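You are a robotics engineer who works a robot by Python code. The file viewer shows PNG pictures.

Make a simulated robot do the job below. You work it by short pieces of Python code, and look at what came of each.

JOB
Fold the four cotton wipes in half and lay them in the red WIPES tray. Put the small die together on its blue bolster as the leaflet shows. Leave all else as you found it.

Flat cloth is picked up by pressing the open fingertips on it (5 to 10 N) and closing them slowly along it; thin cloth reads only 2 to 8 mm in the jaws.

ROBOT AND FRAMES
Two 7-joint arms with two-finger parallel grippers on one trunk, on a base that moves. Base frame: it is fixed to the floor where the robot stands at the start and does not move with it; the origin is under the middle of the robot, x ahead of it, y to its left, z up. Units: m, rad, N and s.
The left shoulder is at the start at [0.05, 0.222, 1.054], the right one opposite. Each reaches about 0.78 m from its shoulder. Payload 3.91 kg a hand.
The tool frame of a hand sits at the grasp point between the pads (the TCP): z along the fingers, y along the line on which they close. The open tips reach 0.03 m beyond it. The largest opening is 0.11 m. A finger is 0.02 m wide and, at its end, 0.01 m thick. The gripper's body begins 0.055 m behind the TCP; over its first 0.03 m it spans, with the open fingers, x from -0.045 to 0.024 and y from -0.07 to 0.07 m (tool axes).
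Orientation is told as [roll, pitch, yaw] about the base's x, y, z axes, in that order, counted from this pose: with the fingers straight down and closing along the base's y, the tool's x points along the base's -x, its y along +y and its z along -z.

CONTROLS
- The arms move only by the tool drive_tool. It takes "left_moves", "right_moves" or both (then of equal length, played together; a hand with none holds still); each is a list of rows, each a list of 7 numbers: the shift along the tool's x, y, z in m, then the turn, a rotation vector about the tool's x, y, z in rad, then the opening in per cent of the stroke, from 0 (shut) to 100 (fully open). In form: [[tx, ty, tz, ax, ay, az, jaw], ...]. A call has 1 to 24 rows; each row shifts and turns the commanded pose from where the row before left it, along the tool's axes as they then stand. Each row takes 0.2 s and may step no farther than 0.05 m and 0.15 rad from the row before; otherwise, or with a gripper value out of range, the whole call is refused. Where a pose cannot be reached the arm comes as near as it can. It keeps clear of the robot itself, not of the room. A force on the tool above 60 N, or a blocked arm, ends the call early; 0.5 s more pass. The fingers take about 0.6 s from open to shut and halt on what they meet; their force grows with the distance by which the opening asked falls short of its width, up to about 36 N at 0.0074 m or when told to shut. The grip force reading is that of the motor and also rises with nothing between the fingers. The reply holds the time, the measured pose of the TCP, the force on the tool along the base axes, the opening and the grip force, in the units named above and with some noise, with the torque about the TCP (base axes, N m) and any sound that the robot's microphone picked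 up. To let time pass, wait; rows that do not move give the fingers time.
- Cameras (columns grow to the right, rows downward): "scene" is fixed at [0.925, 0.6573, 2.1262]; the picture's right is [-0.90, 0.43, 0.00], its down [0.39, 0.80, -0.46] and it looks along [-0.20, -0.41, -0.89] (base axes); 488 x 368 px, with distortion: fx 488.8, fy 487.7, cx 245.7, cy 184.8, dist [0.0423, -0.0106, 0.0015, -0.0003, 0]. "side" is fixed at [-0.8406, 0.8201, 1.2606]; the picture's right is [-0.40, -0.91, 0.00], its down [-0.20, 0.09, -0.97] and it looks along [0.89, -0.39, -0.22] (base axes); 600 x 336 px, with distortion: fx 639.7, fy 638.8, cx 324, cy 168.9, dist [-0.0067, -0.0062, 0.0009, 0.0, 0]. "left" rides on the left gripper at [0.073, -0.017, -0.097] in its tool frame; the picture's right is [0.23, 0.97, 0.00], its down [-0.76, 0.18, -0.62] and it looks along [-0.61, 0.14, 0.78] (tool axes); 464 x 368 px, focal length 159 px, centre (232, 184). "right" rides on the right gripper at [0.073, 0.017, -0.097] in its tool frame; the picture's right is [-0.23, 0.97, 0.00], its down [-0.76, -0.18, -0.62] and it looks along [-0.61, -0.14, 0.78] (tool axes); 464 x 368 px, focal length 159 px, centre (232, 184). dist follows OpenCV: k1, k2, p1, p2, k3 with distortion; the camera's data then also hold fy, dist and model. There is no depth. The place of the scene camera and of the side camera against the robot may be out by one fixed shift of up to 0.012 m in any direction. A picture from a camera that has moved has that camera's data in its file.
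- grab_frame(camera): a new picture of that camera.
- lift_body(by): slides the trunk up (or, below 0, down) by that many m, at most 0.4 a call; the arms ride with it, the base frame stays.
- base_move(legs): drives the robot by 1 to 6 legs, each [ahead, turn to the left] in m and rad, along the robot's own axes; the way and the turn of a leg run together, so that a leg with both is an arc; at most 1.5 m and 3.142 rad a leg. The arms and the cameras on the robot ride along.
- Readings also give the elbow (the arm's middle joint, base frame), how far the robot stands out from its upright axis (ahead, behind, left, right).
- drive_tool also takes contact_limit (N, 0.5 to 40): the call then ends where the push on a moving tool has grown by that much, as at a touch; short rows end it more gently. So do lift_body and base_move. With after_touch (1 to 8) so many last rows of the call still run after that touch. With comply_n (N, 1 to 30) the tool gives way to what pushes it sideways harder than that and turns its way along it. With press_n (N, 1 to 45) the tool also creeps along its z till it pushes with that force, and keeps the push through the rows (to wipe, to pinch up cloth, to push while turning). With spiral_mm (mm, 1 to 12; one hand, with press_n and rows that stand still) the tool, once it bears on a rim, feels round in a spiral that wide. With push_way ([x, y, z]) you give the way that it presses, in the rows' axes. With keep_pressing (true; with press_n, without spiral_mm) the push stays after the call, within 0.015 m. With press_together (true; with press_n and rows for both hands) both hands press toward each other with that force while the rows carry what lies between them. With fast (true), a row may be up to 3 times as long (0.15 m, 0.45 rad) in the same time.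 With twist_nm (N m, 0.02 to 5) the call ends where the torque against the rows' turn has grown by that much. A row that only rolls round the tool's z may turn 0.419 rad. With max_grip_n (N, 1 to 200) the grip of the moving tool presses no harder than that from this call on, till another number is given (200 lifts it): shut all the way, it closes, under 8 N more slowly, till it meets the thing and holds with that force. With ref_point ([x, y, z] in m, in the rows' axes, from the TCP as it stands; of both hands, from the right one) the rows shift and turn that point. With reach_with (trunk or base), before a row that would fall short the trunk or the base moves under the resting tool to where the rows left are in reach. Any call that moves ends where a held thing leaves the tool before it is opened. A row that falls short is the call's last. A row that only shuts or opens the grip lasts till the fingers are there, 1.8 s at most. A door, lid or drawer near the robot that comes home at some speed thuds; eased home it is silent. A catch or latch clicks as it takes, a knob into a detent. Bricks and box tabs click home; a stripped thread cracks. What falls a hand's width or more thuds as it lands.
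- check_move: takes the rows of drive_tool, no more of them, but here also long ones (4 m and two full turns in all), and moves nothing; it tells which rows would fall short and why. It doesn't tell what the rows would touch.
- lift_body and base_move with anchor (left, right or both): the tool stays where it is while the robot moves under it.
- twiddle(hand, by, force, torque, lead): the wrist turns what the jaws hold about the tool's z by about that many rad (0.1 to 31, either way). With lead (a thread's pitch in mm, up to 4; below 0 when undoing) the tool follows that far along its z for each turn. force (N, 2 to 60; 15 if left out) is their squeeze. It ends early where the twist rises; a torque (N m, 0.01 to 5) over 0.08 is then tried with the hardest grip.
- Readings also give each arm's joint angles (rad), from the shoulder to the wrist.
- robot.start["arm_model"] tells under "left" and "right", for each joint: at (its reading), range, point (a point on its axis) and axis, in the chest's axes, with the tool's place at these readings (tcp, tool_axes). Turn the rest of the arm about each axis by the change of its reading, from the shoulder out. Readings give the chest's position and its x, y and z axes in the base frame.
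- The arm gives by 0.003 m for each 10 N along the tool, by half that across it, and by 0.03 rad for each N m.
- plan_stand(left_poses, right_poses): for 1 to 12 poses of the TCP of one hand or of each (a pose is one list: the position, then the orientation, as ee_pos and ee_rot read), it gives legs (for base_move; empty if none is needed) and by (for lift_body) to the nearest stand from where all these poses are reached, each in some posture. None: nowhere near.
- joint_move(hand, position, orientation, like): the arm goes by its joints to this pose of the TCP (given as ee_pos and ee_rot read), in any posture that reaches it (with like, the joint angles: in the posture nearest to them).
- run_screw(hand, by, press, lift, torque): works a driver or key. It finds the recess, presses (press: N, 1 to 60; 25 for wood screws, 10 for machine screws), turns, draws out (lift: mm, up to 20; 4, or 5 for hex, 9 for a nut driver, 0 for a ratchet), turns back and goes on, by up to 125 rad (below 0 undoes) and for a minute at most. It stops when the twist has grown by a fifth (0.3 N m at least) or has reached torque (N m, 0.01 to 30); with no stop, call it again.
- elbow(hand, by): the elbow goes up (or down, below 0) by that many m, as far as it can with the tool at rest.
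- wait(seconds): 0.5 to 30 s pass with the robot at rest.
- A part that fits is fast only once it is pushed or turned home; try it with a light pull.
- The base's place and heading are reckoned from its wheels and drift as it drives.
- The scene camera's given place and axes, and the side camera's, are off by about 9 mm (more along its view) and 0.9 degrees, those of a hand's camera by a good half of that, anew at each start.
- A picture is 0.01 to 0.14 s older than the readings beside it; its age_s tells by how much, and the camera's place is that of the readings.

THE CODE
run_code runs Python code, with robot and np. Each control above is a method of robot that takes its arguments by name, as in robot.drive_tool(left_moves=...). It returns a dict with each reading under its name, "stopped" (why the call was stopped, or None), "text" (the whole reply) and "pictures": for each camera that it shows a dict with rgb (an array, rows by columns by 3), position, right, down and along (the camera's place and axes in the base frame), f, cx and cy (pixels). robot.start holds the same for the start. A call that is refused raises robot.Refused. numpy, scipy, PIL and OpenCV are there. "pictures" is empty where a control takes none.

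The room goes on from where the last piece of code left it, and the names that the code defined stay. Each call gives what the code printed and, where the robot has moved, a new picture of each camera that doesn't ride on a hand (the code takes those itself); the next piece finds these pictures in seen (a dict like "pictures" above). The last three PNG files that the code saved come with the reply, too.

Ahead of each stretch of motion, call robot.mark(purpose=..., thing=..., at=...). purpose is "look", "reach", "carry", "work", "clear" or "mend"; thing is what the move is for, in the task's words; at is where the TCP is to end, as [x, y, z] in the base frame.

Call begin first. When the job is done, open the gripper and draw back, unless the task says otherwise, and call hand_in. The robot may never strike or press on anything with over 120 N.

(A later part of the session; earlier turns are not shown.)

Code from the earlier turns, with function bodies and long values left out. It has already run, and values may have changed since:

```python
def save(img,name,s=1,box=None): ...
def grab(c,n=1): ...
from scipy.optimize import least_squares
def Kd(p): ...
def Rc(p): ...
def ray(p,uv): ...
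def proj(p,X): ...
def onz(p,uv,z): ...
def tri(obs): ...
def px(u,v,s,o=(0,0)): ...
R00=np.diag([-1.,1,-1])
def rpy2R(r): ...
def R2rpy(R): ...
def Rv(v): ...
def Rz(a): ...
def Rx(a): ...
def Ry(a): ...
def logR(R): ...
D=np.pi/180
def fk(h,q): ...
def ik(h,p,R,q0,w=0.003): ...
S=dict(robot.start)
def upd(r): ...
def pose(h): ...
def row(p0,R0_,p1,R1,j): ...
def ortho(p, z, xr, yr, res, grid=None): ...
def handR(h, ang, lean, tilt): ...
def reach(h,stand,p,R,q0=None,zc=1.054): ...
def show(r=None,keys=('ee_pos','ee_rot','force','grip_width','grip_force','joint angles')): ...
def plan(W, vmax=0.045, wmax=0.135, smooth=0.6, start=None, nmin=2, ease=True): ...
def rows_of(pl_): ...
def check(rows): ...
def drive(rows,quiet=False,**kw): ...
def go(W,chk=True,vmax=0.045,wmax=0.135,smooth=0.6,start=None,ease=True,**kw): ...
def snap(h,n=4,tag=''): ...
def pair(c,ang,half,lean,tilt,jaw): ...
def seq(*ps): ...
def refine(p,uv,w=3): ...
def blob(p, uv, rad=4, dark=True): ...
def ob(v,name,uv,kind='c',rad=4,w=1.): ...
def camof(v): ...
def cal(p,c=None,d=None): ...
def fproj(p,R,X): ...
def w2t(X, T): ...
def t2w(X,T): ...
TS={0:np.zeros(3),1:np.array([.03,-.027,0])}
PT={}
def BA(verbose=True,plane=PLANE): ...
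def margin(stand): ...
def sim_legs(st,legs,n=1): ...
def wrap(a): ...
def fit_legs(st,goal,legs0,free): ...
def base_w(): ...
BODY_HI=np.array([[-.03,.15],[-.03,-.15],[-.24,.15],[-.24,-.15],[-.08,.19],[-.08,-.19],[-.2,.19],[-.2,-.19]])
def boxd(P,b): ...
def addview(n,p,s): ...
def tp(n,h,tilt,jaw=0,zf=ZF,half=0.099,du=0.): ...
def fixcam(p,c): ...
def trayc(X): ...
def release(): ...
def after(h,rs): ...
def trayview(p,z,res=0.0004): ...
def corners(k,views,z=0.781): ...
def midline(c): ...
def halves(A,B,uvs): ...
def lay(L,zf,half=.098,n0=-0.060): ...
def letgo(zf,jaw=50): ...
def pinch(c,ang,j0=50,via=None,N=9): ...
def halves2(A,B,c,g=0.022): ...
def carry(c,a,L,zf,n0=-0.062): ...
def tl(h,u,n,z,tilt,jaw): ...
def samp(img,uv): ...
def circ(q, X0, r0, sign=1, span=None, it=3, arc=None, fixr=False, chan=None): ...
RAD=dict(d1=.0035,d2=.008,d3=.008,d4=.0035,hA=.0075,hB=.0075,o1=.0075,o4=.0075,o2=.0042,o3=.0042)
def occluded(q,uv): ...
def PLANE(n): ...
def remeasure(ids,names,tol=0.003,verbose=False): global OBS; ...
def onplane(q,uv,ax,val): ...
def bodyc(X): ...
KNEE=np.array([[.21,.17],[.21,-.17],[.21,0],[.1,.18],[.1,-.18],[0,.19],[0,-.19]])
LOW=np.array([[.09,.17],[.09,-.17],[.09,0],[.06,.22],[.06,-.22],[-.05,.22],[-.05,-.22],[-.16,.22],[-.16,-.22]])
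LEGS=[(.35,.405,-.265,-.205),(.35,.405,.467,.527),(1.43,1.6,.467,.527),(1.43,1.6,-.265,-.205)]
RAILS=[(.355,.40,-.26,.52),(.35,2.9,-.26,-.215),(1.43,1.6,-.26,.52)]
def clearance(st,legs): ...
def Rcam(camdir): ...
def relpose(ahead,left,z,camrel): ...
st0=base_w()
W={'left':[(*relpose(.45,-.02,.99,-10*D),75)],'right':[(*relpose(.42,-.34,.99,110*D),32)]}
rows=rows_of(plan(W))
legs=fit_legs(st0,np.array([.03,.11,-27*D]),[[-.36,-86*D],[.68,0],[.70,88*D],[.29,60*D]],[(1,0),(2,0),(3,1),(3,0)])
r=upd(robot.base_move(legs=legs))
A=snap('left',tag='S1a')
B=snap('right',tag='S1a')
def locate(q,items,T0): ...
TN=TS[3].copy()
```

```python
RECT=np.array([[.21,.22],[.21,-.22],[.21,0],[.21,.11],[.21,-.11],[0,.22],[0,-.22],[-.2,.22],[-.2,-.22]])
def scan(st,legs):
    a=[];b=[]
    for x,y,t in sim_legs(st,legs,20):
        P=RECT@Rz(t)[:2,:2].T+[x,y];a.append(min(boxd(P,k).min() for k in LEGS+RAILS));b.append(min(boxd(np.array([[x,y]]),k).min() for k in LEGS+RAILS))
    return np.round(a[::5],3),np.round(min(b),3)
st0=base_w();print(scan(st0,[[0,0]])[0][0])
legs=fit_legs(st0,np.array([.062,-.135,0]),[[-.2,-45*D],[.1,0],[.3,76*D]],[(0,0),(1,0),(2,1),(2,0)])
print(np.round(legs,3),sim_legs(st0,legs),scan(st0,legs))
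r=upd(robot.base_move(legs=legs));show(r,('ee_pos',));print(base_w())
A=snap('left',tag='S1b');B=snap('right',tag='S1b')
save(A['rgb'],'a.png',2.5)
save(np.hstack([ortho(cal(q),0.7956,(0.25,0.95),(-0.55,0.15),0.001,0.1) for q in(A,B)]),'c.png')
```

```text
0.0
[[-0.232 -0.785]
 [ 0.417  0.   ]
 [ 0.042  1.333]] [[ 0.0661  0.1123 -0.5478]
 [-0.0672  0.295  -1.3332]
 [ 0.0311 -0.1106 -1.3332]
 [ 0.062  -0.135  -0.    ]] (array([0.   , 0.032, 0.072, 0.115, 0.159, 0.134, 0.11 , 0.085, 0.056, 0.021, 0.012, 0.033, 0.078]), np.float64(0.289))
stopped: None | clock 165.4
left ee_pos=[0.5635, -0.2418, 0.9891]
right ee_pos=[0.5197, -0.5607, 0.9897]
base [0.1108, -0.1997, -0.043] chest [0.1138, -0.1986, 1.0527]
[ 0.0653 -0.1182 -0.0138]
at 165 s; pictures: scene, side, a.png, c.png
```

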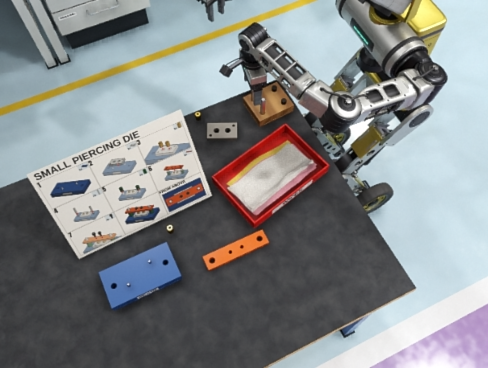

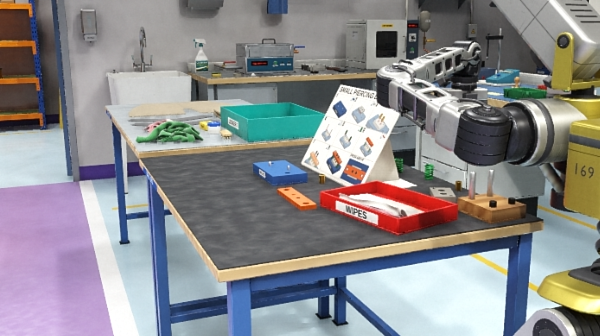

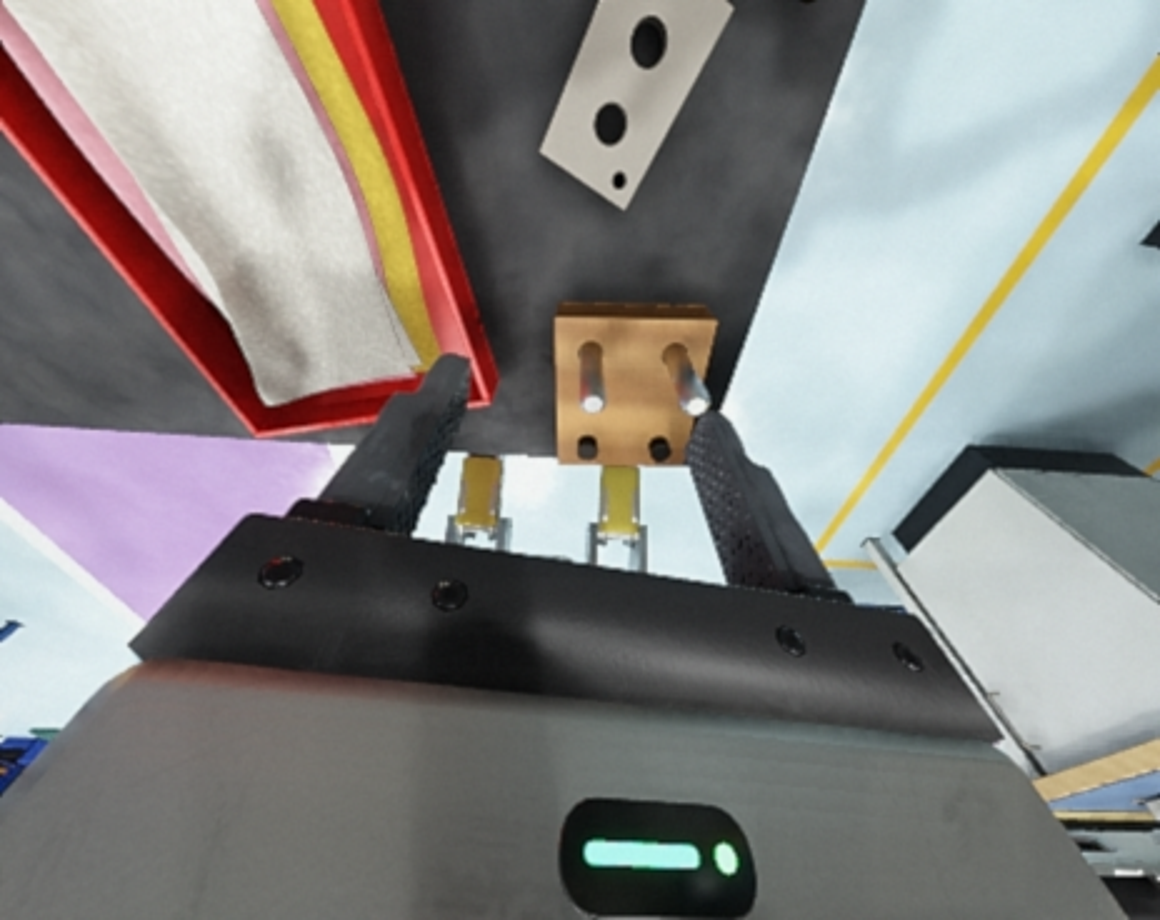

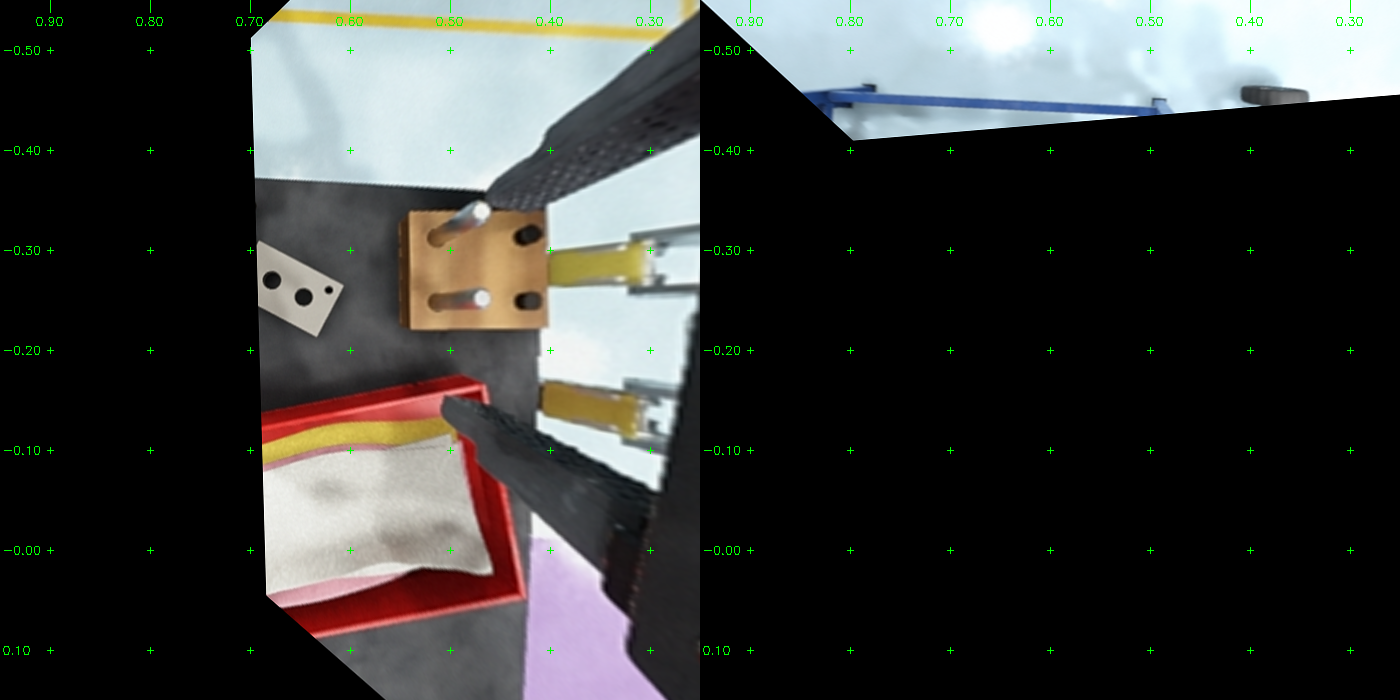

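```python
TS[4]=locate(A,[(PT['d1'],px(619,180,2.5)),(PT['d2'],px(610,123,2.5)),(PT['d3'],px(648,42,2.5)),(PT['pil1'],px(594,403,2.5)),(PT['pil2'],px(695,406,2.5)),(PT['pun1'],px(587,450,2.5)),(PT['pun2'],px(660,452,2.5))],TN)
TN=TS[4].copy();print(base_w());addview('S1b',A,4)
def holes(q,names,T=None,z=None):
    o={}
    for n in names:
        X=w2t(PT[n],TN if T is None else T)
        if z is not None: X[2]=z
        if occluded(q,proj(cal(q),X)): continue
        c,rr,res=circ(cal(q),X,RAD[n]);o[n]=c;print(n,c,((c-X)[:2]*1000).round(1),round(rr*1000,2),round(res*1000,2))
    return o
o=holes(A,['d1','d2','d3'])
pc=(o['d2']+o['d3'])/2;pa=np.arctan2(*(o['d3']-o['d2'])[[1,0]]);print(pc,pa/D)
Rg=Rcam(pa)
pg=np.array([pc[0],pc[1],0.8125])
print(check(rows_of(plan({'left':[(pg+[0,0,.06],Rg,72),(pg,Rg,72)]}))))
b2=w2t(PT['bush2'],TN);print(b2)
print(check(rows_of(plan({'right':[(np.r_[b2[:2],.9],Rcam(100*D),30),(np.r_[b2[:2],.822],Rcam(100*D),30)]}))))
robot.mark(purpose='reach',thing='grey die plate',at=list(map(float,pg)))
r=go({'left':[(pg+[-.03,0,.125],Rg,72),(pg+[0,0,.05],Rg,72)]},quiet=True);show(r)
A=snap('left',tag='plate_hov');addview('S1c',A,4)
save(A['rgb'][:260],'a.png',3);o=holes(A,['d1','d2','d3','d4'])
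```

```text
T [ 0.0652 -0.1104 -0.0456] res [ 0.  -0.2  0.2  0.3  0.1  0.  -0.6 -0.3 -0.2 -0.7  0.3  0.4  0.3  0.6]
[ 0.0596 -0.1234  0.0026]
d1 [ 0.6215 -0.2606  0.7955] [-0.4 -0.1] 3.85 0.13
d2 [ 0.6468 -0.2533  0.7955] [-0.2  0.2] 8.89 0.07
d3 [ 0.6786 -0.2702  0.7957] [-0.2 -0.1] 9.13 0.08
[ 0.6627 -0.2618  0.7956] -27.93283998951953
every row is in reach
[ 0.7053 -0.3501  0.8026]
every row is in reach
stopped: None | clock 166.9
left ee_pos=[0.6627, -0.2612, 0.8618] ee_rot=[0.002, 0.0, 2.655] force=[-0.6, -0.8, -2.5] grip_width=0.0788 grip_force=0.1 joint angles=[1.567, -0.136, -1.566, 0.695, -1.574, 1.571, 0.389]
right ee_pos=[0.5202, -0.5605, 0.9896] ee_rot=[0.005, -0.003, -1.262] force=[0.2, -0.2, 0.0] grip_width=0.0357 grip_force=0.0 joint angles=[1.66, 1.131, -1.262, 1.731, -1.47, 1.944, -1.3]
base [0.1109, -0.1997, -0.043] chest [0.1141, -0.1985, 1.0527]
d1 [ 0.6215 -0.2606  0.7955] [-0.4 -0.1] 4.05 0.07
d2 [ 0.6467 -0.2536  0.7955] [-0.3 -0.2] 8.96 0.07
d3 [ 0.6787 -0.2705  0.7957] [-0.1 -0.4] 9.21 0.05
d4 [ 0.7038 -0.2635  0.7956] [-0.2 -0.1] 4.37 0.05
at 167 s; pictures: scene, side, a.png
```

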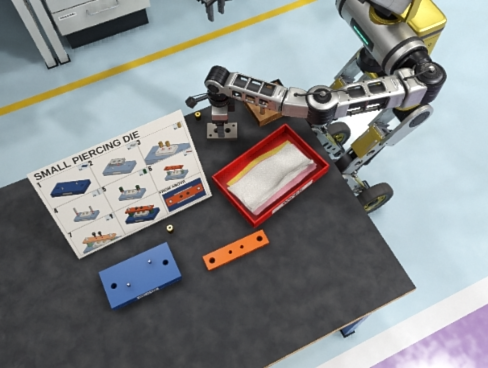

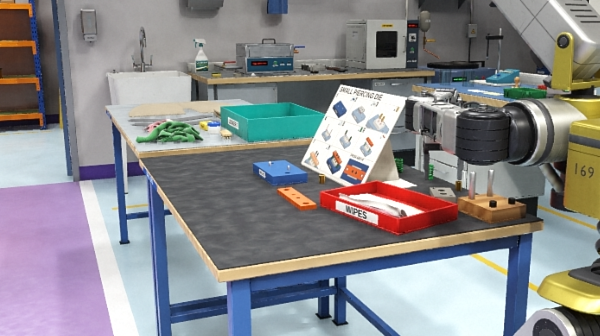

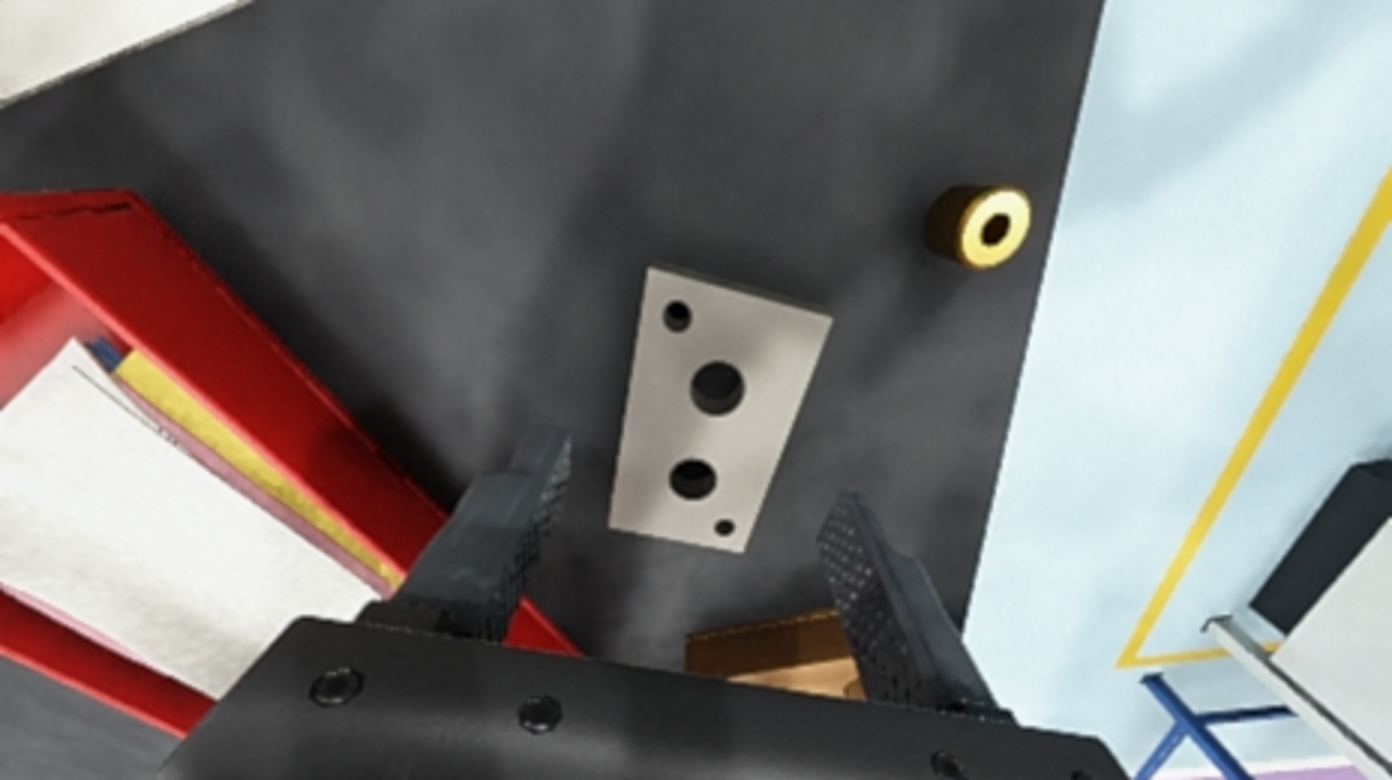

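```python
pc=np.mean([o[k] for k in o],0);pg=np.array([pc[0],pc[1],0.8128])
r=go({'left':[(pg,Rg,68)]},vmax=.025,quiet=True);show(r,('ee_pos','ee_rot','force'))
A1=snap('left',tag='plate_open');addview('S1d',A1,4);o1=holes(A1,['d1','d2','d3','d4'])
r=drive({'left':[[0,0,0,0,0,0,0.]]*2},quiet=True,max_grip_n=200);show(r,('ee_pos','ee_rot','force','grip_width','grip_force'))
A2=snap('left',tag='plate_shut');o2=holes(A2,['d1','d2','d3','d4'])
p,R=pose('left');print({k:(R.T@(v-p)*1000).round(2) for k,v in o2.items()})
save(np.vstack([A1['rgb'][40:230,100:400],A2['rgb'][40:230,100:400]]),'a.png',4)
```

```text
stopped: None | clock 168.0
left ee_pos=[0.6629, -0.2621, 0.8134] ee_rot=[0.002, 0.002, 2.655] force=[0.0, -0.6, -0.7]
right ee_pos=[0.5201, -0.5605, 0.9895] ee_rot=[0.003, -0.003, -1.262] force=[0.4, -0.4, 0.0]
base [0.1109, -0.1997, -0.043] chest [0.1141, -0.1986, 1.0527]
d1 [ 0.6211 -0.2612  0.7955] [-0.8 -0.6] 4.16 0.11
d2 [ 0.6465 -0.2541  0.7955] [-0.5 -0.6] 9.12 0.06
d3 [ 0.6787 -0.2711  0.7957] [-0.1 -1. ] 9.33 0.05
d4 [ 0.7038 -0.264   0.7956] [-0.1 -0.5] 4.49 0.06
stopped: None | clock 168.8
left ee_pos=[0.6627, -0.2624, 0.8131] ee_rot=[-0.002, 0.002, 2.655] force=[0.6, -0.5, -1.4] grip_width=0.0577 grip_force=36.8
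right ee_pos=[0.5202, -0.5605, 0.9895] ee_rot=[0.003, -0.003, -1.262] force=[0.3, -0.4, 0.0] grip_width=0.0357 grip_force=0.1
base [0.1109, -0.1997, -0.043] chest [0.1141, -0.1986, 1.0527]
d1 [ 0.6216 -0.2609  0.7955] [-0.3 -0.4] 4.08 0.14
d2 [ 0.6469 -0.254   0.7955] [-0.2 -0.5] 9.13 0.07
d3 [ 0.6789 -0.2709  0.7957] [ 0.1 -0.8] 9.33 0.06
d4 [ 0.704  -0.2639  0.7956] [ 0.1 -0.4] 4.45 0.05
{'d1': array([-37.08,  17.97,  17.49]), 'd2': array([-17.96,   0.02,  17.56]), 'd3': array([18.24,  0.01, 17.46]), 'd4': array([ 37.18, -18.01,  17.63])}
at 169 s; pictures: scene, side, a.png
```

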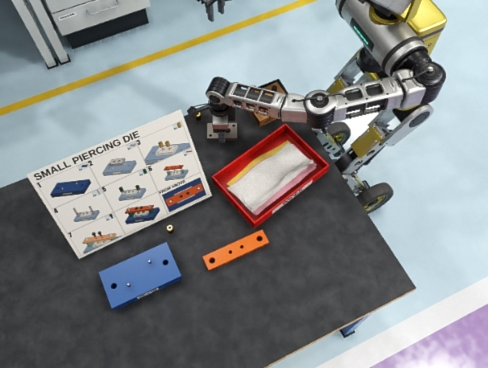

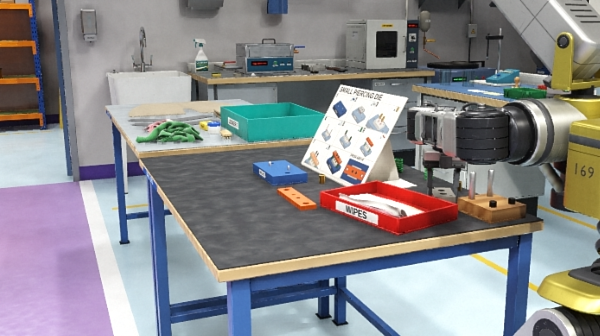

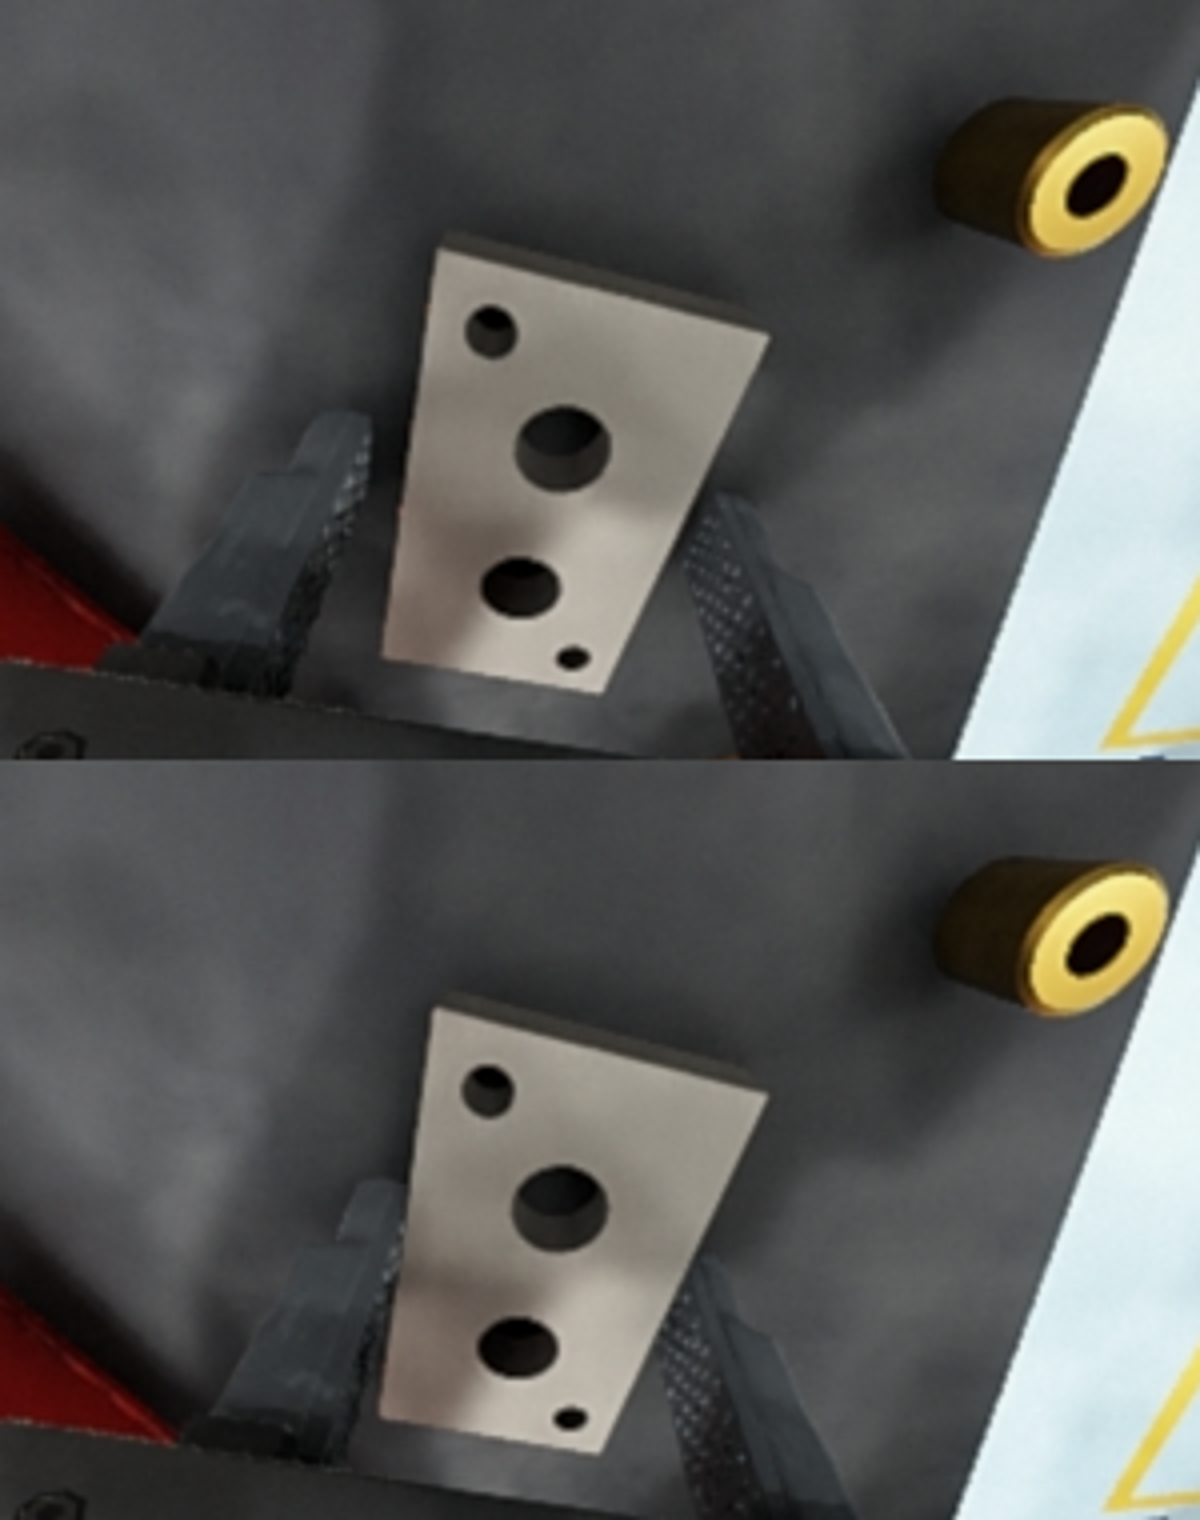

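```python
HOLD_PLATE={k:R.T@(v-p) for k,v in o2.items()}
def circ3(views,X0,r0,sign=1,**kw):
    X=np.array(X0,float)
    for it in range(3):
        ob_=[];rs=[]
        for q in views:
            c,rr,res=circ(cal(q),X,r0,sign,**kw);ob_.append((cal(q),proj(cal(q),c)));rs.append((round(rr*1000,2),round(res*1000,2)))
        X,e=tri(ob_)
    return X,rs,e
X0,e=tri([(cal(A),px(995,229,3)),(cal(A1),px(1097,185,4,(100,40)))]);print(X0,e)
Xb,rs,e=circ3([A,A1],X0,0.004);print(Xb,rs,e,circ(cal(A1),Xb,.0085,-1))
Xb=onz(cal(A1),proj(cal(A1),Xb),0.804) if abs(Xb[2]-.804)>.003 else Xb
Rb=Rcam(100*D)
robot.mark(purpose='reach',thing='brass bush',at=[float(Xb[0]),float(Xb[1]),0.827])
pr,Rr=pose('right')
W={'left':[(pg+[0,0,.06],Rg,0),(pg+[-.04,.06,.15],Rz(-15*D)@Rg,0),(*relpose(.42,.10,.99,-80*D),0),(*relpose(.42,.12,.99,-90*D),0)],
   'right':[(pr+[.02,.01,0],Rr,30),(pr+[.07,.04,-.01],Rr,30),(np.r_[Xb[:2]+[-.02,-.03],.925],Rb,30),(np.r_[Xb[:2],.865],Rb,30)]}
r=go(W,quiet=True);show(r)
B=snap('right',tag='bush_hov');save(B['rgb'][:260],'a.png',3)
print(circ(cal(B),Xb,.004),circ(cal(B),Xb,.0085,-1))
```

```text
[ 0.7066 -0.3492  0.8096] [array([ 0.1, -0.2]), array([-0.2,  0.3])]
[ 0.7063 -0.3495  0.8091] [(np.float64(3.4), 0.06), (np.float64(3.55), 0.06)] [array([ 0.1, -0.1]), array([-0.1,  0.2])] (array([ 0.7063, -0.3495,  0.8091]), np.float64(0.00785994546708113), 9.515660022356908e-05)
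stopped: None | clock 171.8
left ee_pos=[0.5364, -0.0978, 0.9904] ee_rot=[0.002, -0.003, 1.529] force=[-1.0, -1.4, -8.3] grip_width=0.0577 grip_force=35.8 joint angles=[1.833, 0.602, -1.475, 1.766, -1.307, 1.768, -0.368]
right ee_pos=[0.7049, -0.3532, 0.8652] ee_rot=[0.002, 0.0, -1.398] force=[-0.2, -0.1, 1.3] grip_width=0.0329 grip_force=0.0 joint angles=[1.55, 0.223, -1.503, 0.805, -1.63, 1.6, -1.211]
base [0.1109, -0.1997, -0.043] chest [0.1144, -0.1985, 1.0522]
(array([ 0.7049, -0.3517,  0.804 ]), np.float64(0.002918041848014605), 0.00014986497988162765) (array([ 0.7048, -0.3516,  0.804 ]), np.float64(0.008999050506626293), 0.00010918954926471703)
at 172 s; pictures: scene, side, a.png
```

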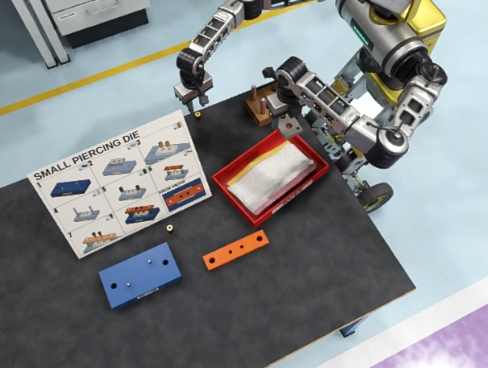

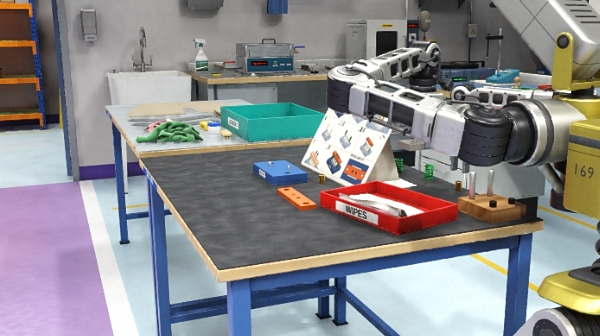

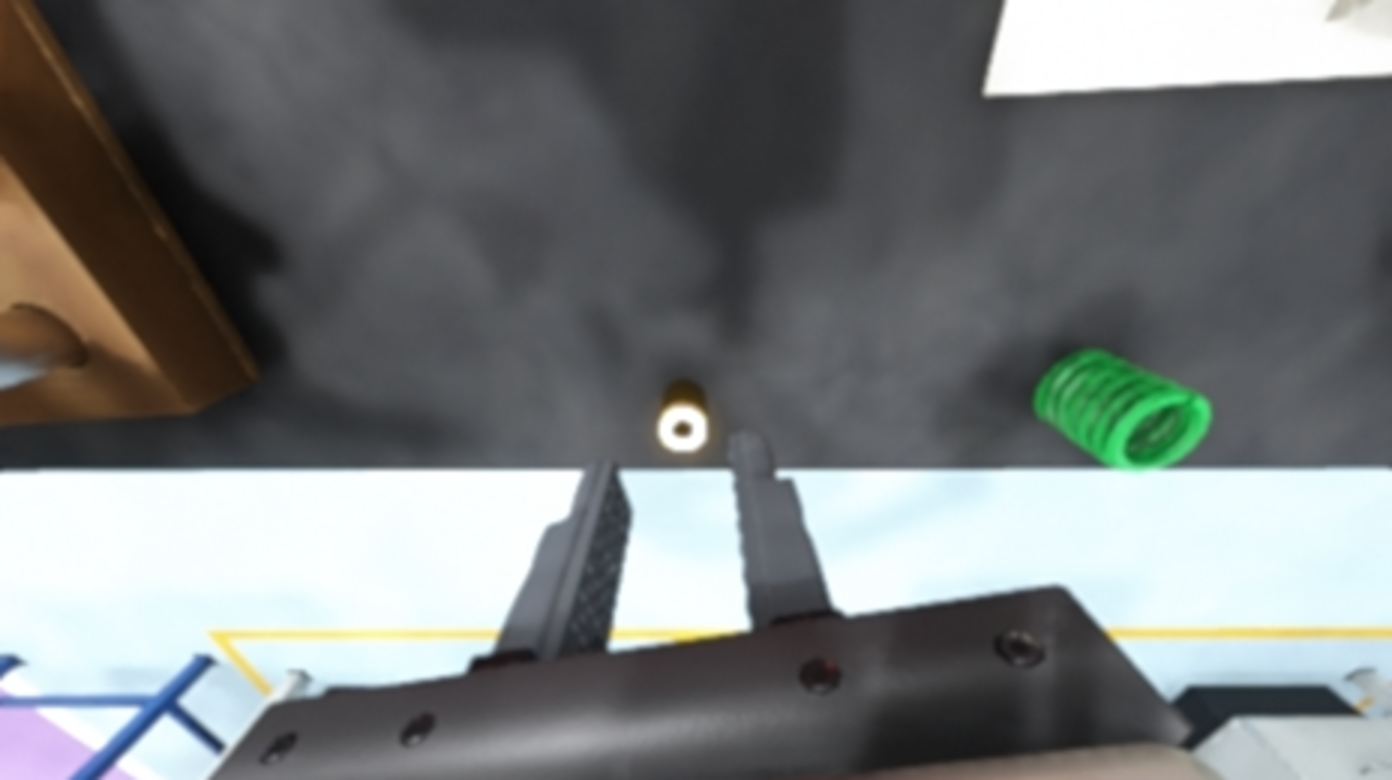

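```python
Xb,rs,e=circ3([A,A1,B],X0,0.0035);print(Xb,rs,e)
cb,rr,res=circ(cal(B),np.r_[Xb[:2],.8092],.0085,-1);print(cb,rr)
tgt=np.r_[(cb[:2]+Xb[:2])/2,0.8092-0.011+0.03]
r=go({'right':[(tgt+[0,0,.015],Rb,28),(tgt,Rb,28)]},vmax=.02,quiet=True);show(r,('ee_pos','ee_rot','force'))
B1=snap('right',tag='bush_open');c1=circ(cal(B1),cb,.0085,-1);print(c1,circ(cal(B1),cb,.0035))
p,R=pose('right');d=R.T@(c1[0]-p);print(d*1000)
if abs(d[0])<.0025 and abs(d[1])<.003:
    r=drive({'right':[[0,0,0,0,0,0,0.]]*2},quiet=True,max_grip_n=200);show(r,('ee_pos','ee_rot','force','grip_width','grip_force'))
B2=snap('right',tag='bush_shut');c2=circ(cal(B2),cb,.0035);p,R=pose('right');print(c2,R.T@(c2[0]-p)*1000)
save(np.hstack([B1['rgb'][110:230,160:290],B2['rgb'][110:230,160:290]]),'a.png',6)
```

```text
[ 0.7054 -0.3509  0.8064] [(np.float64(3.46), 0.07), (np.float64(3.64), 0.06), (np.float64(2.88), 0.13)] [array([0.2, 0.3]), array([-1. ,  0.5]), array([0.4, 0.2])]
[ 0.7051 -0.3493  0.8092] 0.008698090437622652
stopped: None | clock 172.7
left ee_pos=[0.5364, -0.0979, 0.9903] ee_rot=[0.002, -0.003, 1.529] force=[-1.0, -1.5, -8.2]
right ee_pos=[0.7054, -0.3499, 0.8283] ee_rot=[0.002, 0.002, -1.396] force=[0.5, 0.0, 1.3]
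base [0.1109, -0.1997, -0.043] chest [0.1144, -0.1984, 1.0523]
(array([ 0.7053, -0.3496,  0.8092]), np.float64(0.008234290807581328), 0.0001438396029374133) (array([ 0.705 , -0.3491,  0.8092]), np.float64(0.0031011466060300364), 9.535654815206714e-05)
[ 0.2724 -0.0453 19.1005]
stopped: None | clock 173.5
left ee_pos=[0.5364, -0.0979, 0.9903] ee_rot=[0.002, -0.003, 1.529] force=[-1.0, -1.4, -8.3] grip_width=0.0577 grip_force=36.1
right ee_pos=[0.7058, -0.3501, 0.8284] ee_rot=[0.002, 0.0, -1.398] force=[0.9, -0.1, 1.9] grip_width=0.0161 grip_force=36.2
base [0.1109, -0.1997, -0.043] chest [0.1144, -0.1985, 1.0522]
(array([ 0.7053, -0.3491,  0.8092]), np.float64(0.0029445129696638673), 0.00011729942209482824) [ 1.0994 -0.3276 19.1994]
at 174 s; pictures: scene, side, a.png
```

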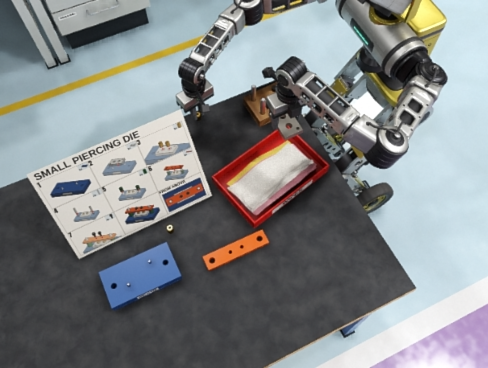

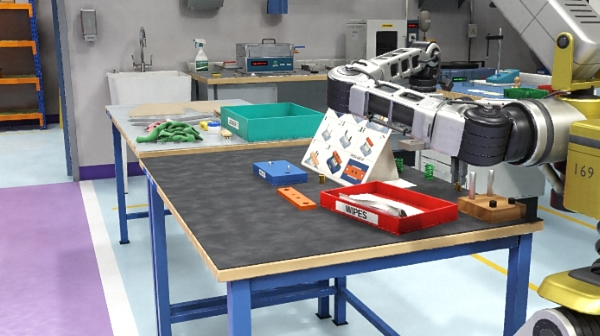

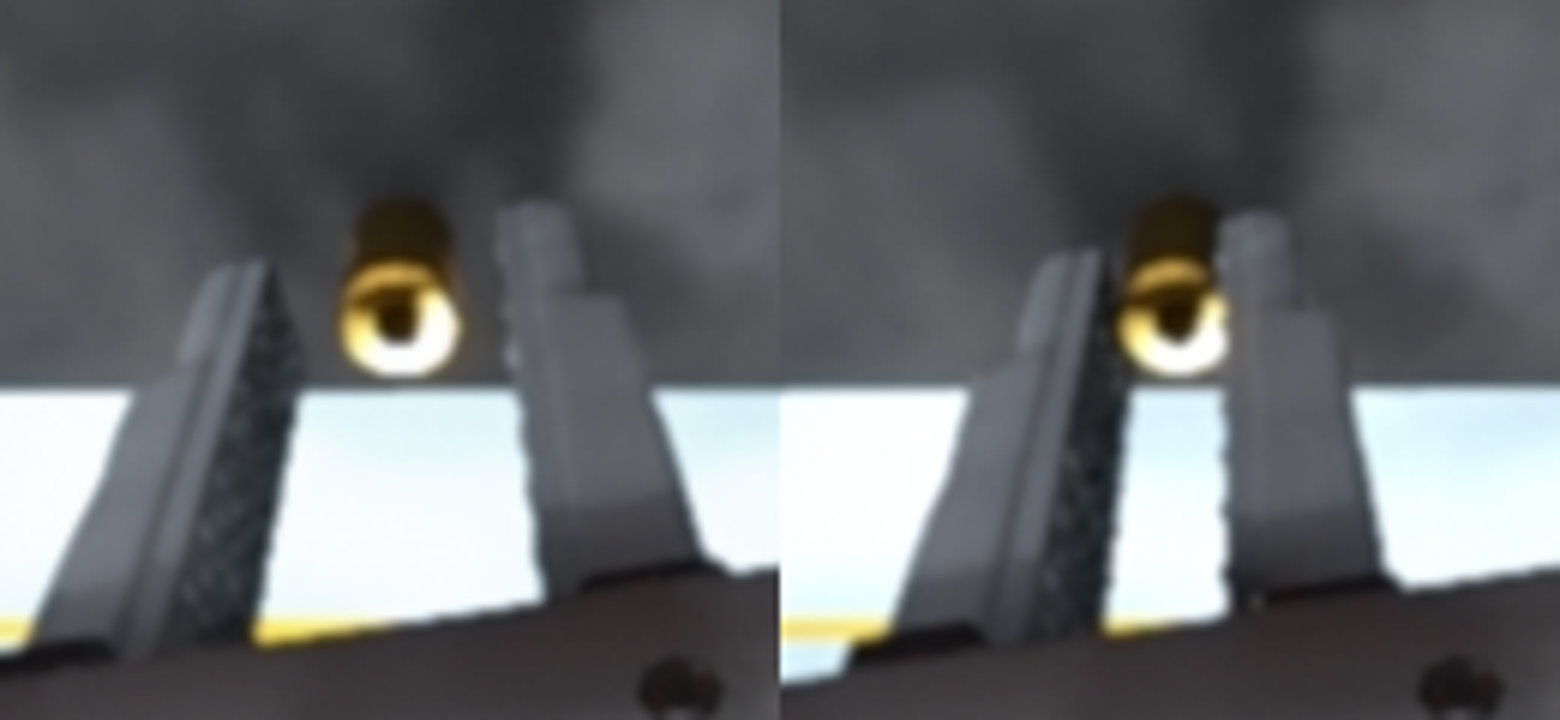

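```python
robot.mark(purpose='carry',thing='grey die plate and brass bush',at=[1.018,0.173,0.843])
pr,Rr=pose('right')
r=go({'right':[(pr+[0,0,.07],Rr,0),(*relpose(.42,-.25,.99,90*D),0)]},quiet=True);show(r,('ee_pos','force','grip_width'))
B3=snap('right',tag='bush_air')
st0=base_w()
legs=fit_legs(st0,np.array([1.02,.675,-90*D]),[[-.15,90*D],[.76,0],[.70,-90*D],[.27,0],[.50,-90*D]],[(1,0),(3,0),(4,1)])
print(np.round(legs,3),clearance(st0,legs),scan(st0,legs)[0].min())
r=upd(robot.base_move(legs=legs));show(r,('ee_pos','grip_width'));print(base_w())
A=snap('left',tag='F1a');B=snap('right',tag='F1a')
save(A['rgb'][:260],'a.png',3);save(B['rgb'][:260],'b.png',3)
save(np.hstack([ortho(cal(q),0.809,(0.65,1.35),(-0.2,0.35),0.001,0.1) for q in(A,B)]),'c.png')
```

```text
stopped: None | clock 175.6
left ee_pos=[0.5366, -0.0978, 0.9903] force=[-0.4, -1.1, -7.8] grip_width=0.0577
right ee_pos=[0.5198, -0.4679, 0.991] force=[0.5, -0.2, -0.2] grip_width=0.0161
base [0.1109, -0.1996, -0.043] chest [0.1145, -0.1985, 1.0522]
[[-0.15   1.571]
 [ 0.764  0.   ]
 [ 0.7   -1.571]
 [ 0.294  0.   ]
 [ 0.5   -1.573]] {'hip': np.float64(0.165), 'knee': np.float64(0.067), 'low': np.float64(0.152)} 0.048
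stopped: None | clock 192.7
left ee_pos=[1.3011, 0.0655, 0.9909] grip_width=0.0577
right ee_pos=[0.9313, 0.0816, 0.9904] grip_width=0.0161
base [1.2013, 0.488, -1.615] chest [1.2006, 0.4872, 1.0522]
[ 1.1176  0.6133 -1.5694]
at 193 s; pictures: scene, side, a.png, b.png, c.png
```

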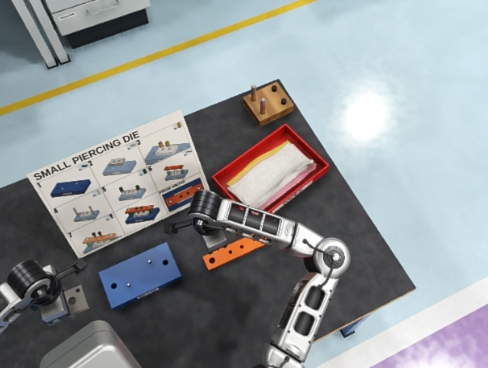

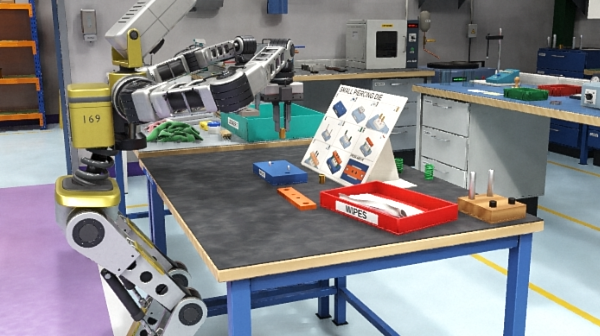

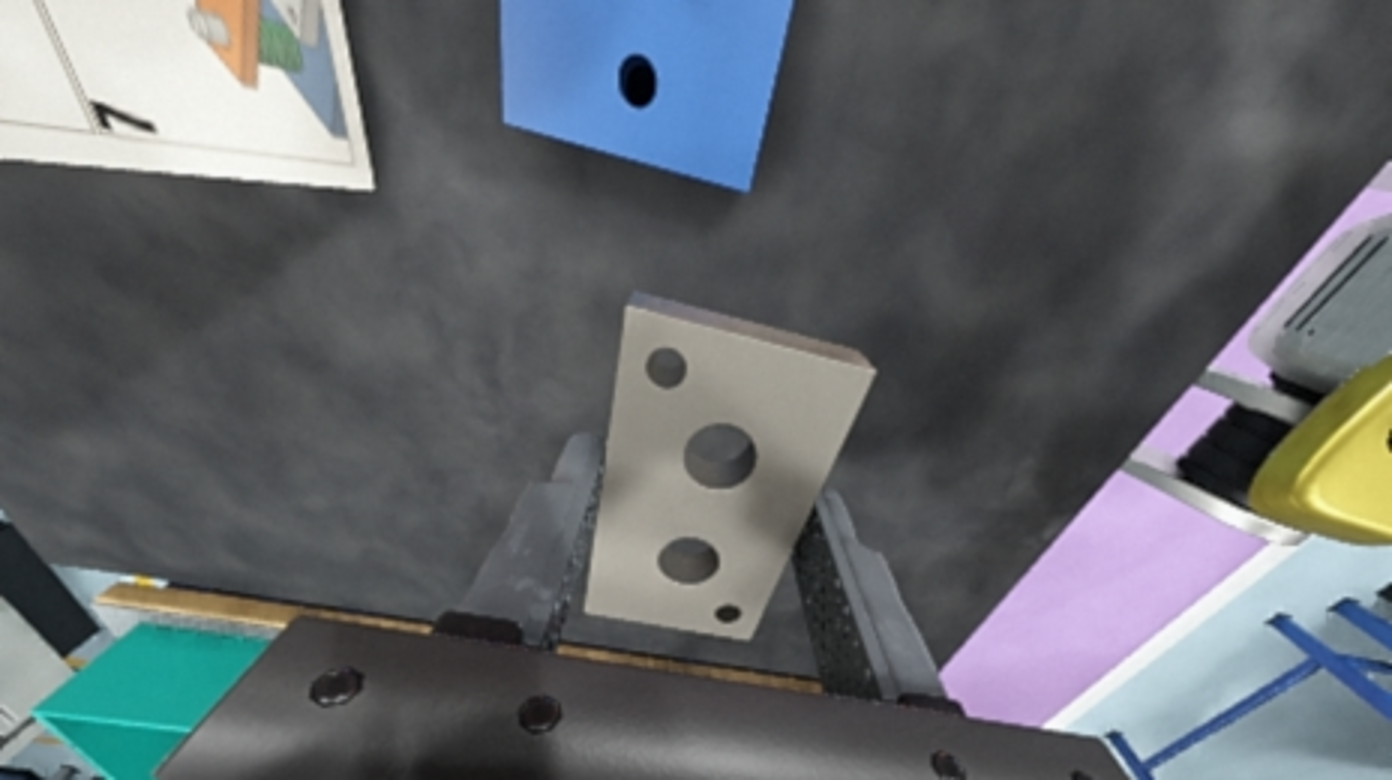

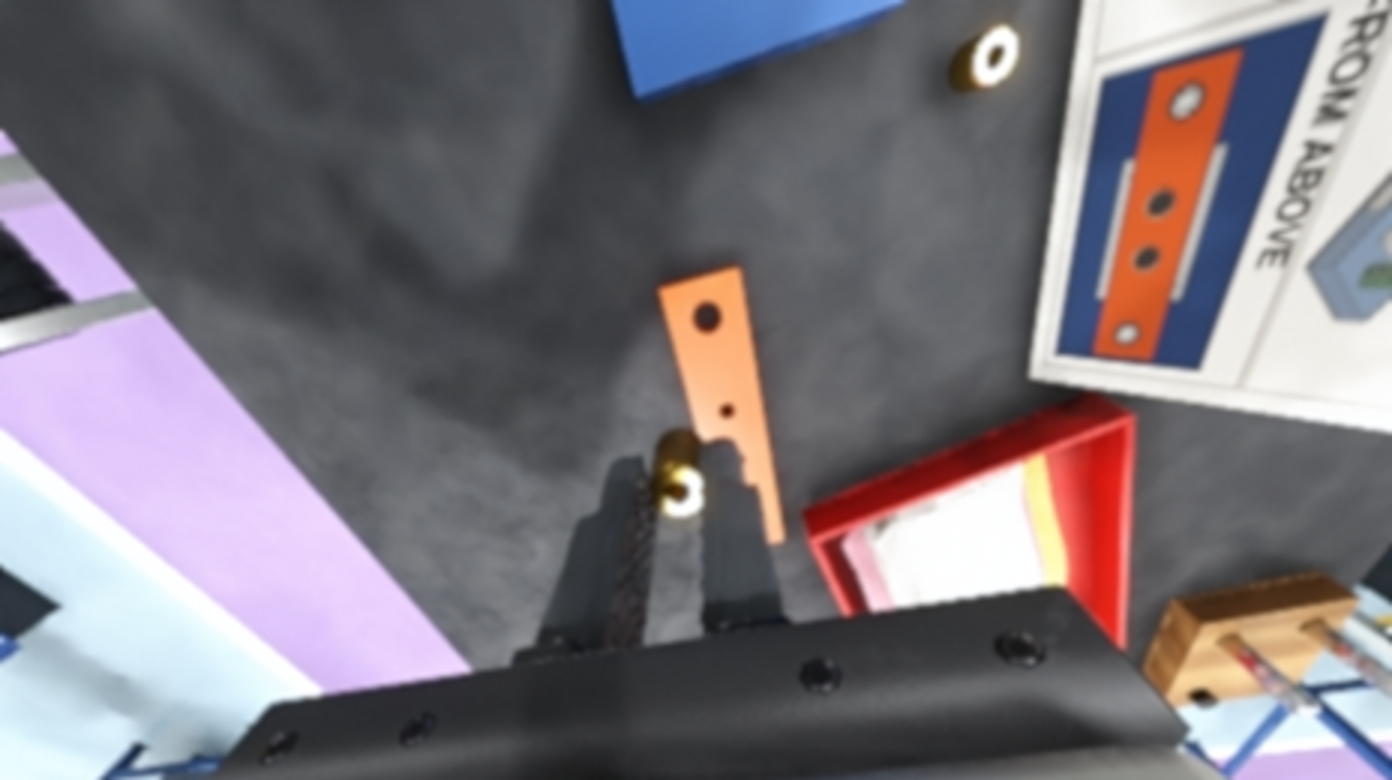

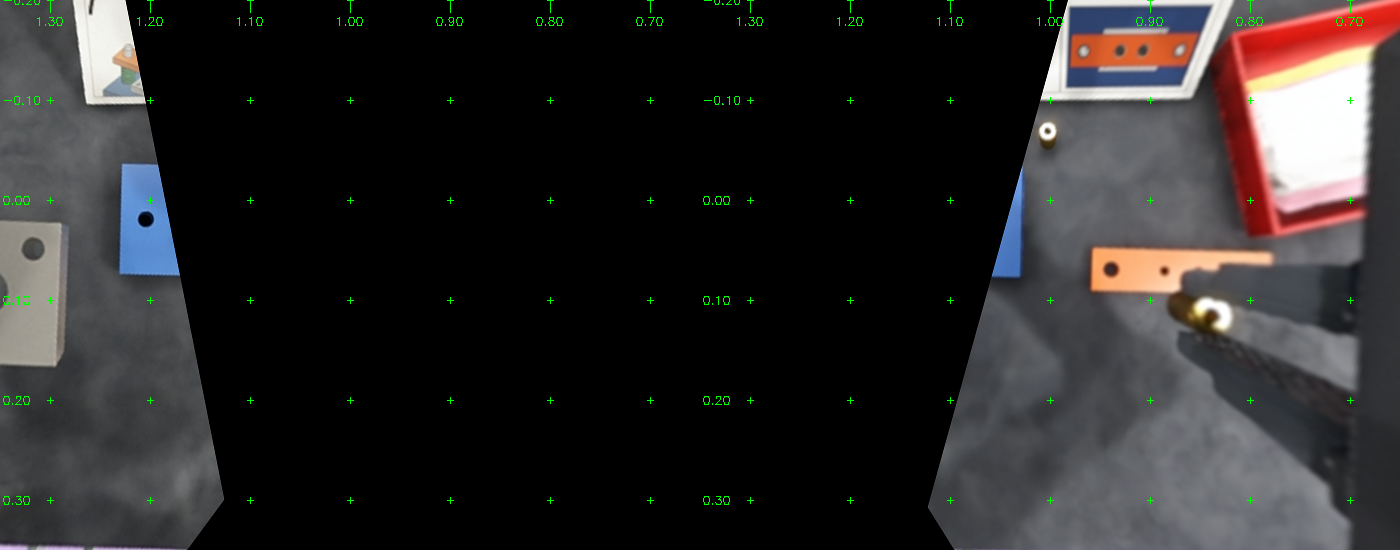

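```python
TS[5]=locate(A,[(PT['hB'],px(638,81,3)),(PT['bol_fr'],px(503,123,3)),(PT['bol_fl'],px(750,193,3)),(PT['leaf_bl'],px(373,190,3))],np.array([.111,-.153,-.01]))
print(locate(B,[(PT['o4'],px(707,317,3)),(PT['o3'],px(727,411,3)),(PT['bol_nl'],px(637,98,3)),(PT['leaf_br'],px(1030,378,3)),(PT['bush1'],px(995,55,3))],TS[5]))
TN=TS[5].copy();print(base_w());addview('F1a',A,5);addview('F1b',B,5)
def inhand(q,hold,names):
    p,R=q['tcp'];o={}
    for n in names:
        c,rr,res=circ(cal(q),p+R@hold[n],RAD[n]);o[n]=R.T@(c-p);print(n,(o[n]*1000).round(2),round(rr*1000,2),round(res*1000,2))
    return o
_=inhand(A,HOLD_PLATE,['d1','d2','d3','d4'])
hA,hB=w2t(PT['hA'],TN),w2t(PT['hB'],TN);BC=(hA+hB)/2;aB=np.arctan2(*(hB-hA)[[1,0]]);print(BC,aB/D)
Rp=Rcam(aB+np.pi);uB=np.array([np.cos(aB),np.sin(aB),0]);vB=np.array([-np.sin(aB),np.cos(aB),0])
robot.mark(purpose='carry',thing='grey die plate',at=[float(BC[0]),float(BC[1]),0.843])
r=go({'left':[(BC+uB*.075+[0,0,.0335+.07],Rp,0)]},quiet=True);show(r,('ee_pos','ee_rot','force'))
A=snap('left',tag='plate_in1');addview('F1c',A,5);save(A['rgb'][:260],'a.png',3)
save(ortho(cal(A),0.809,(BC[0]-.13,BC[0]+.13),(BC[1]-.08,BC[1]+.08),0.0002,0.02),'b.png')
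o=holes(A,['hA'])
```

```text
T [ 0.112  -0.1487 -0.0161] res [-0.   0.2 -0.  -0.5 -0.7 -0.   0.8 -0. ]
T [ 0.1119 -0.1504 -0.0158] res [-0.1  0.4  0.   0.2 -0.3 -0.1 -0.2 -0.1  0.5 -0. ]
[ 0.1119 -0.1504 -0.0158]
[ 1.0822  0.6413 -1.5989]
d1 [-37.39  18.47  17.49] 4.25 0.07
d2 [-18.23   0.52  17.56] 9.34 0.07
d3 [18.15  0.52 17.46] 9.46 0.04
d4 [ 37.14 -17.44  17.63] 4.62 0.04
[1.1295 0.0207 0.8093] -1.2386385813012382
stopped: None | clock 194.3
left ee_pos=[1.2041, 0.0191, 0.9127] ee_rot=[0.002, 0.0, -0.024] force=[-0.3, 0.1, -7.5]
right ee_pos=[0.9311, 0.0811, 0.9903] ee_rot=[-0.003, -0.002, 3.096] force=[-1.1, -0.1, 0.7]
base [1.2013, 0.4877, -1.615] chest [1.2005, 0.4868, 1.0522]
at 194 s; pictures: scene, side, a.png, b.png
```

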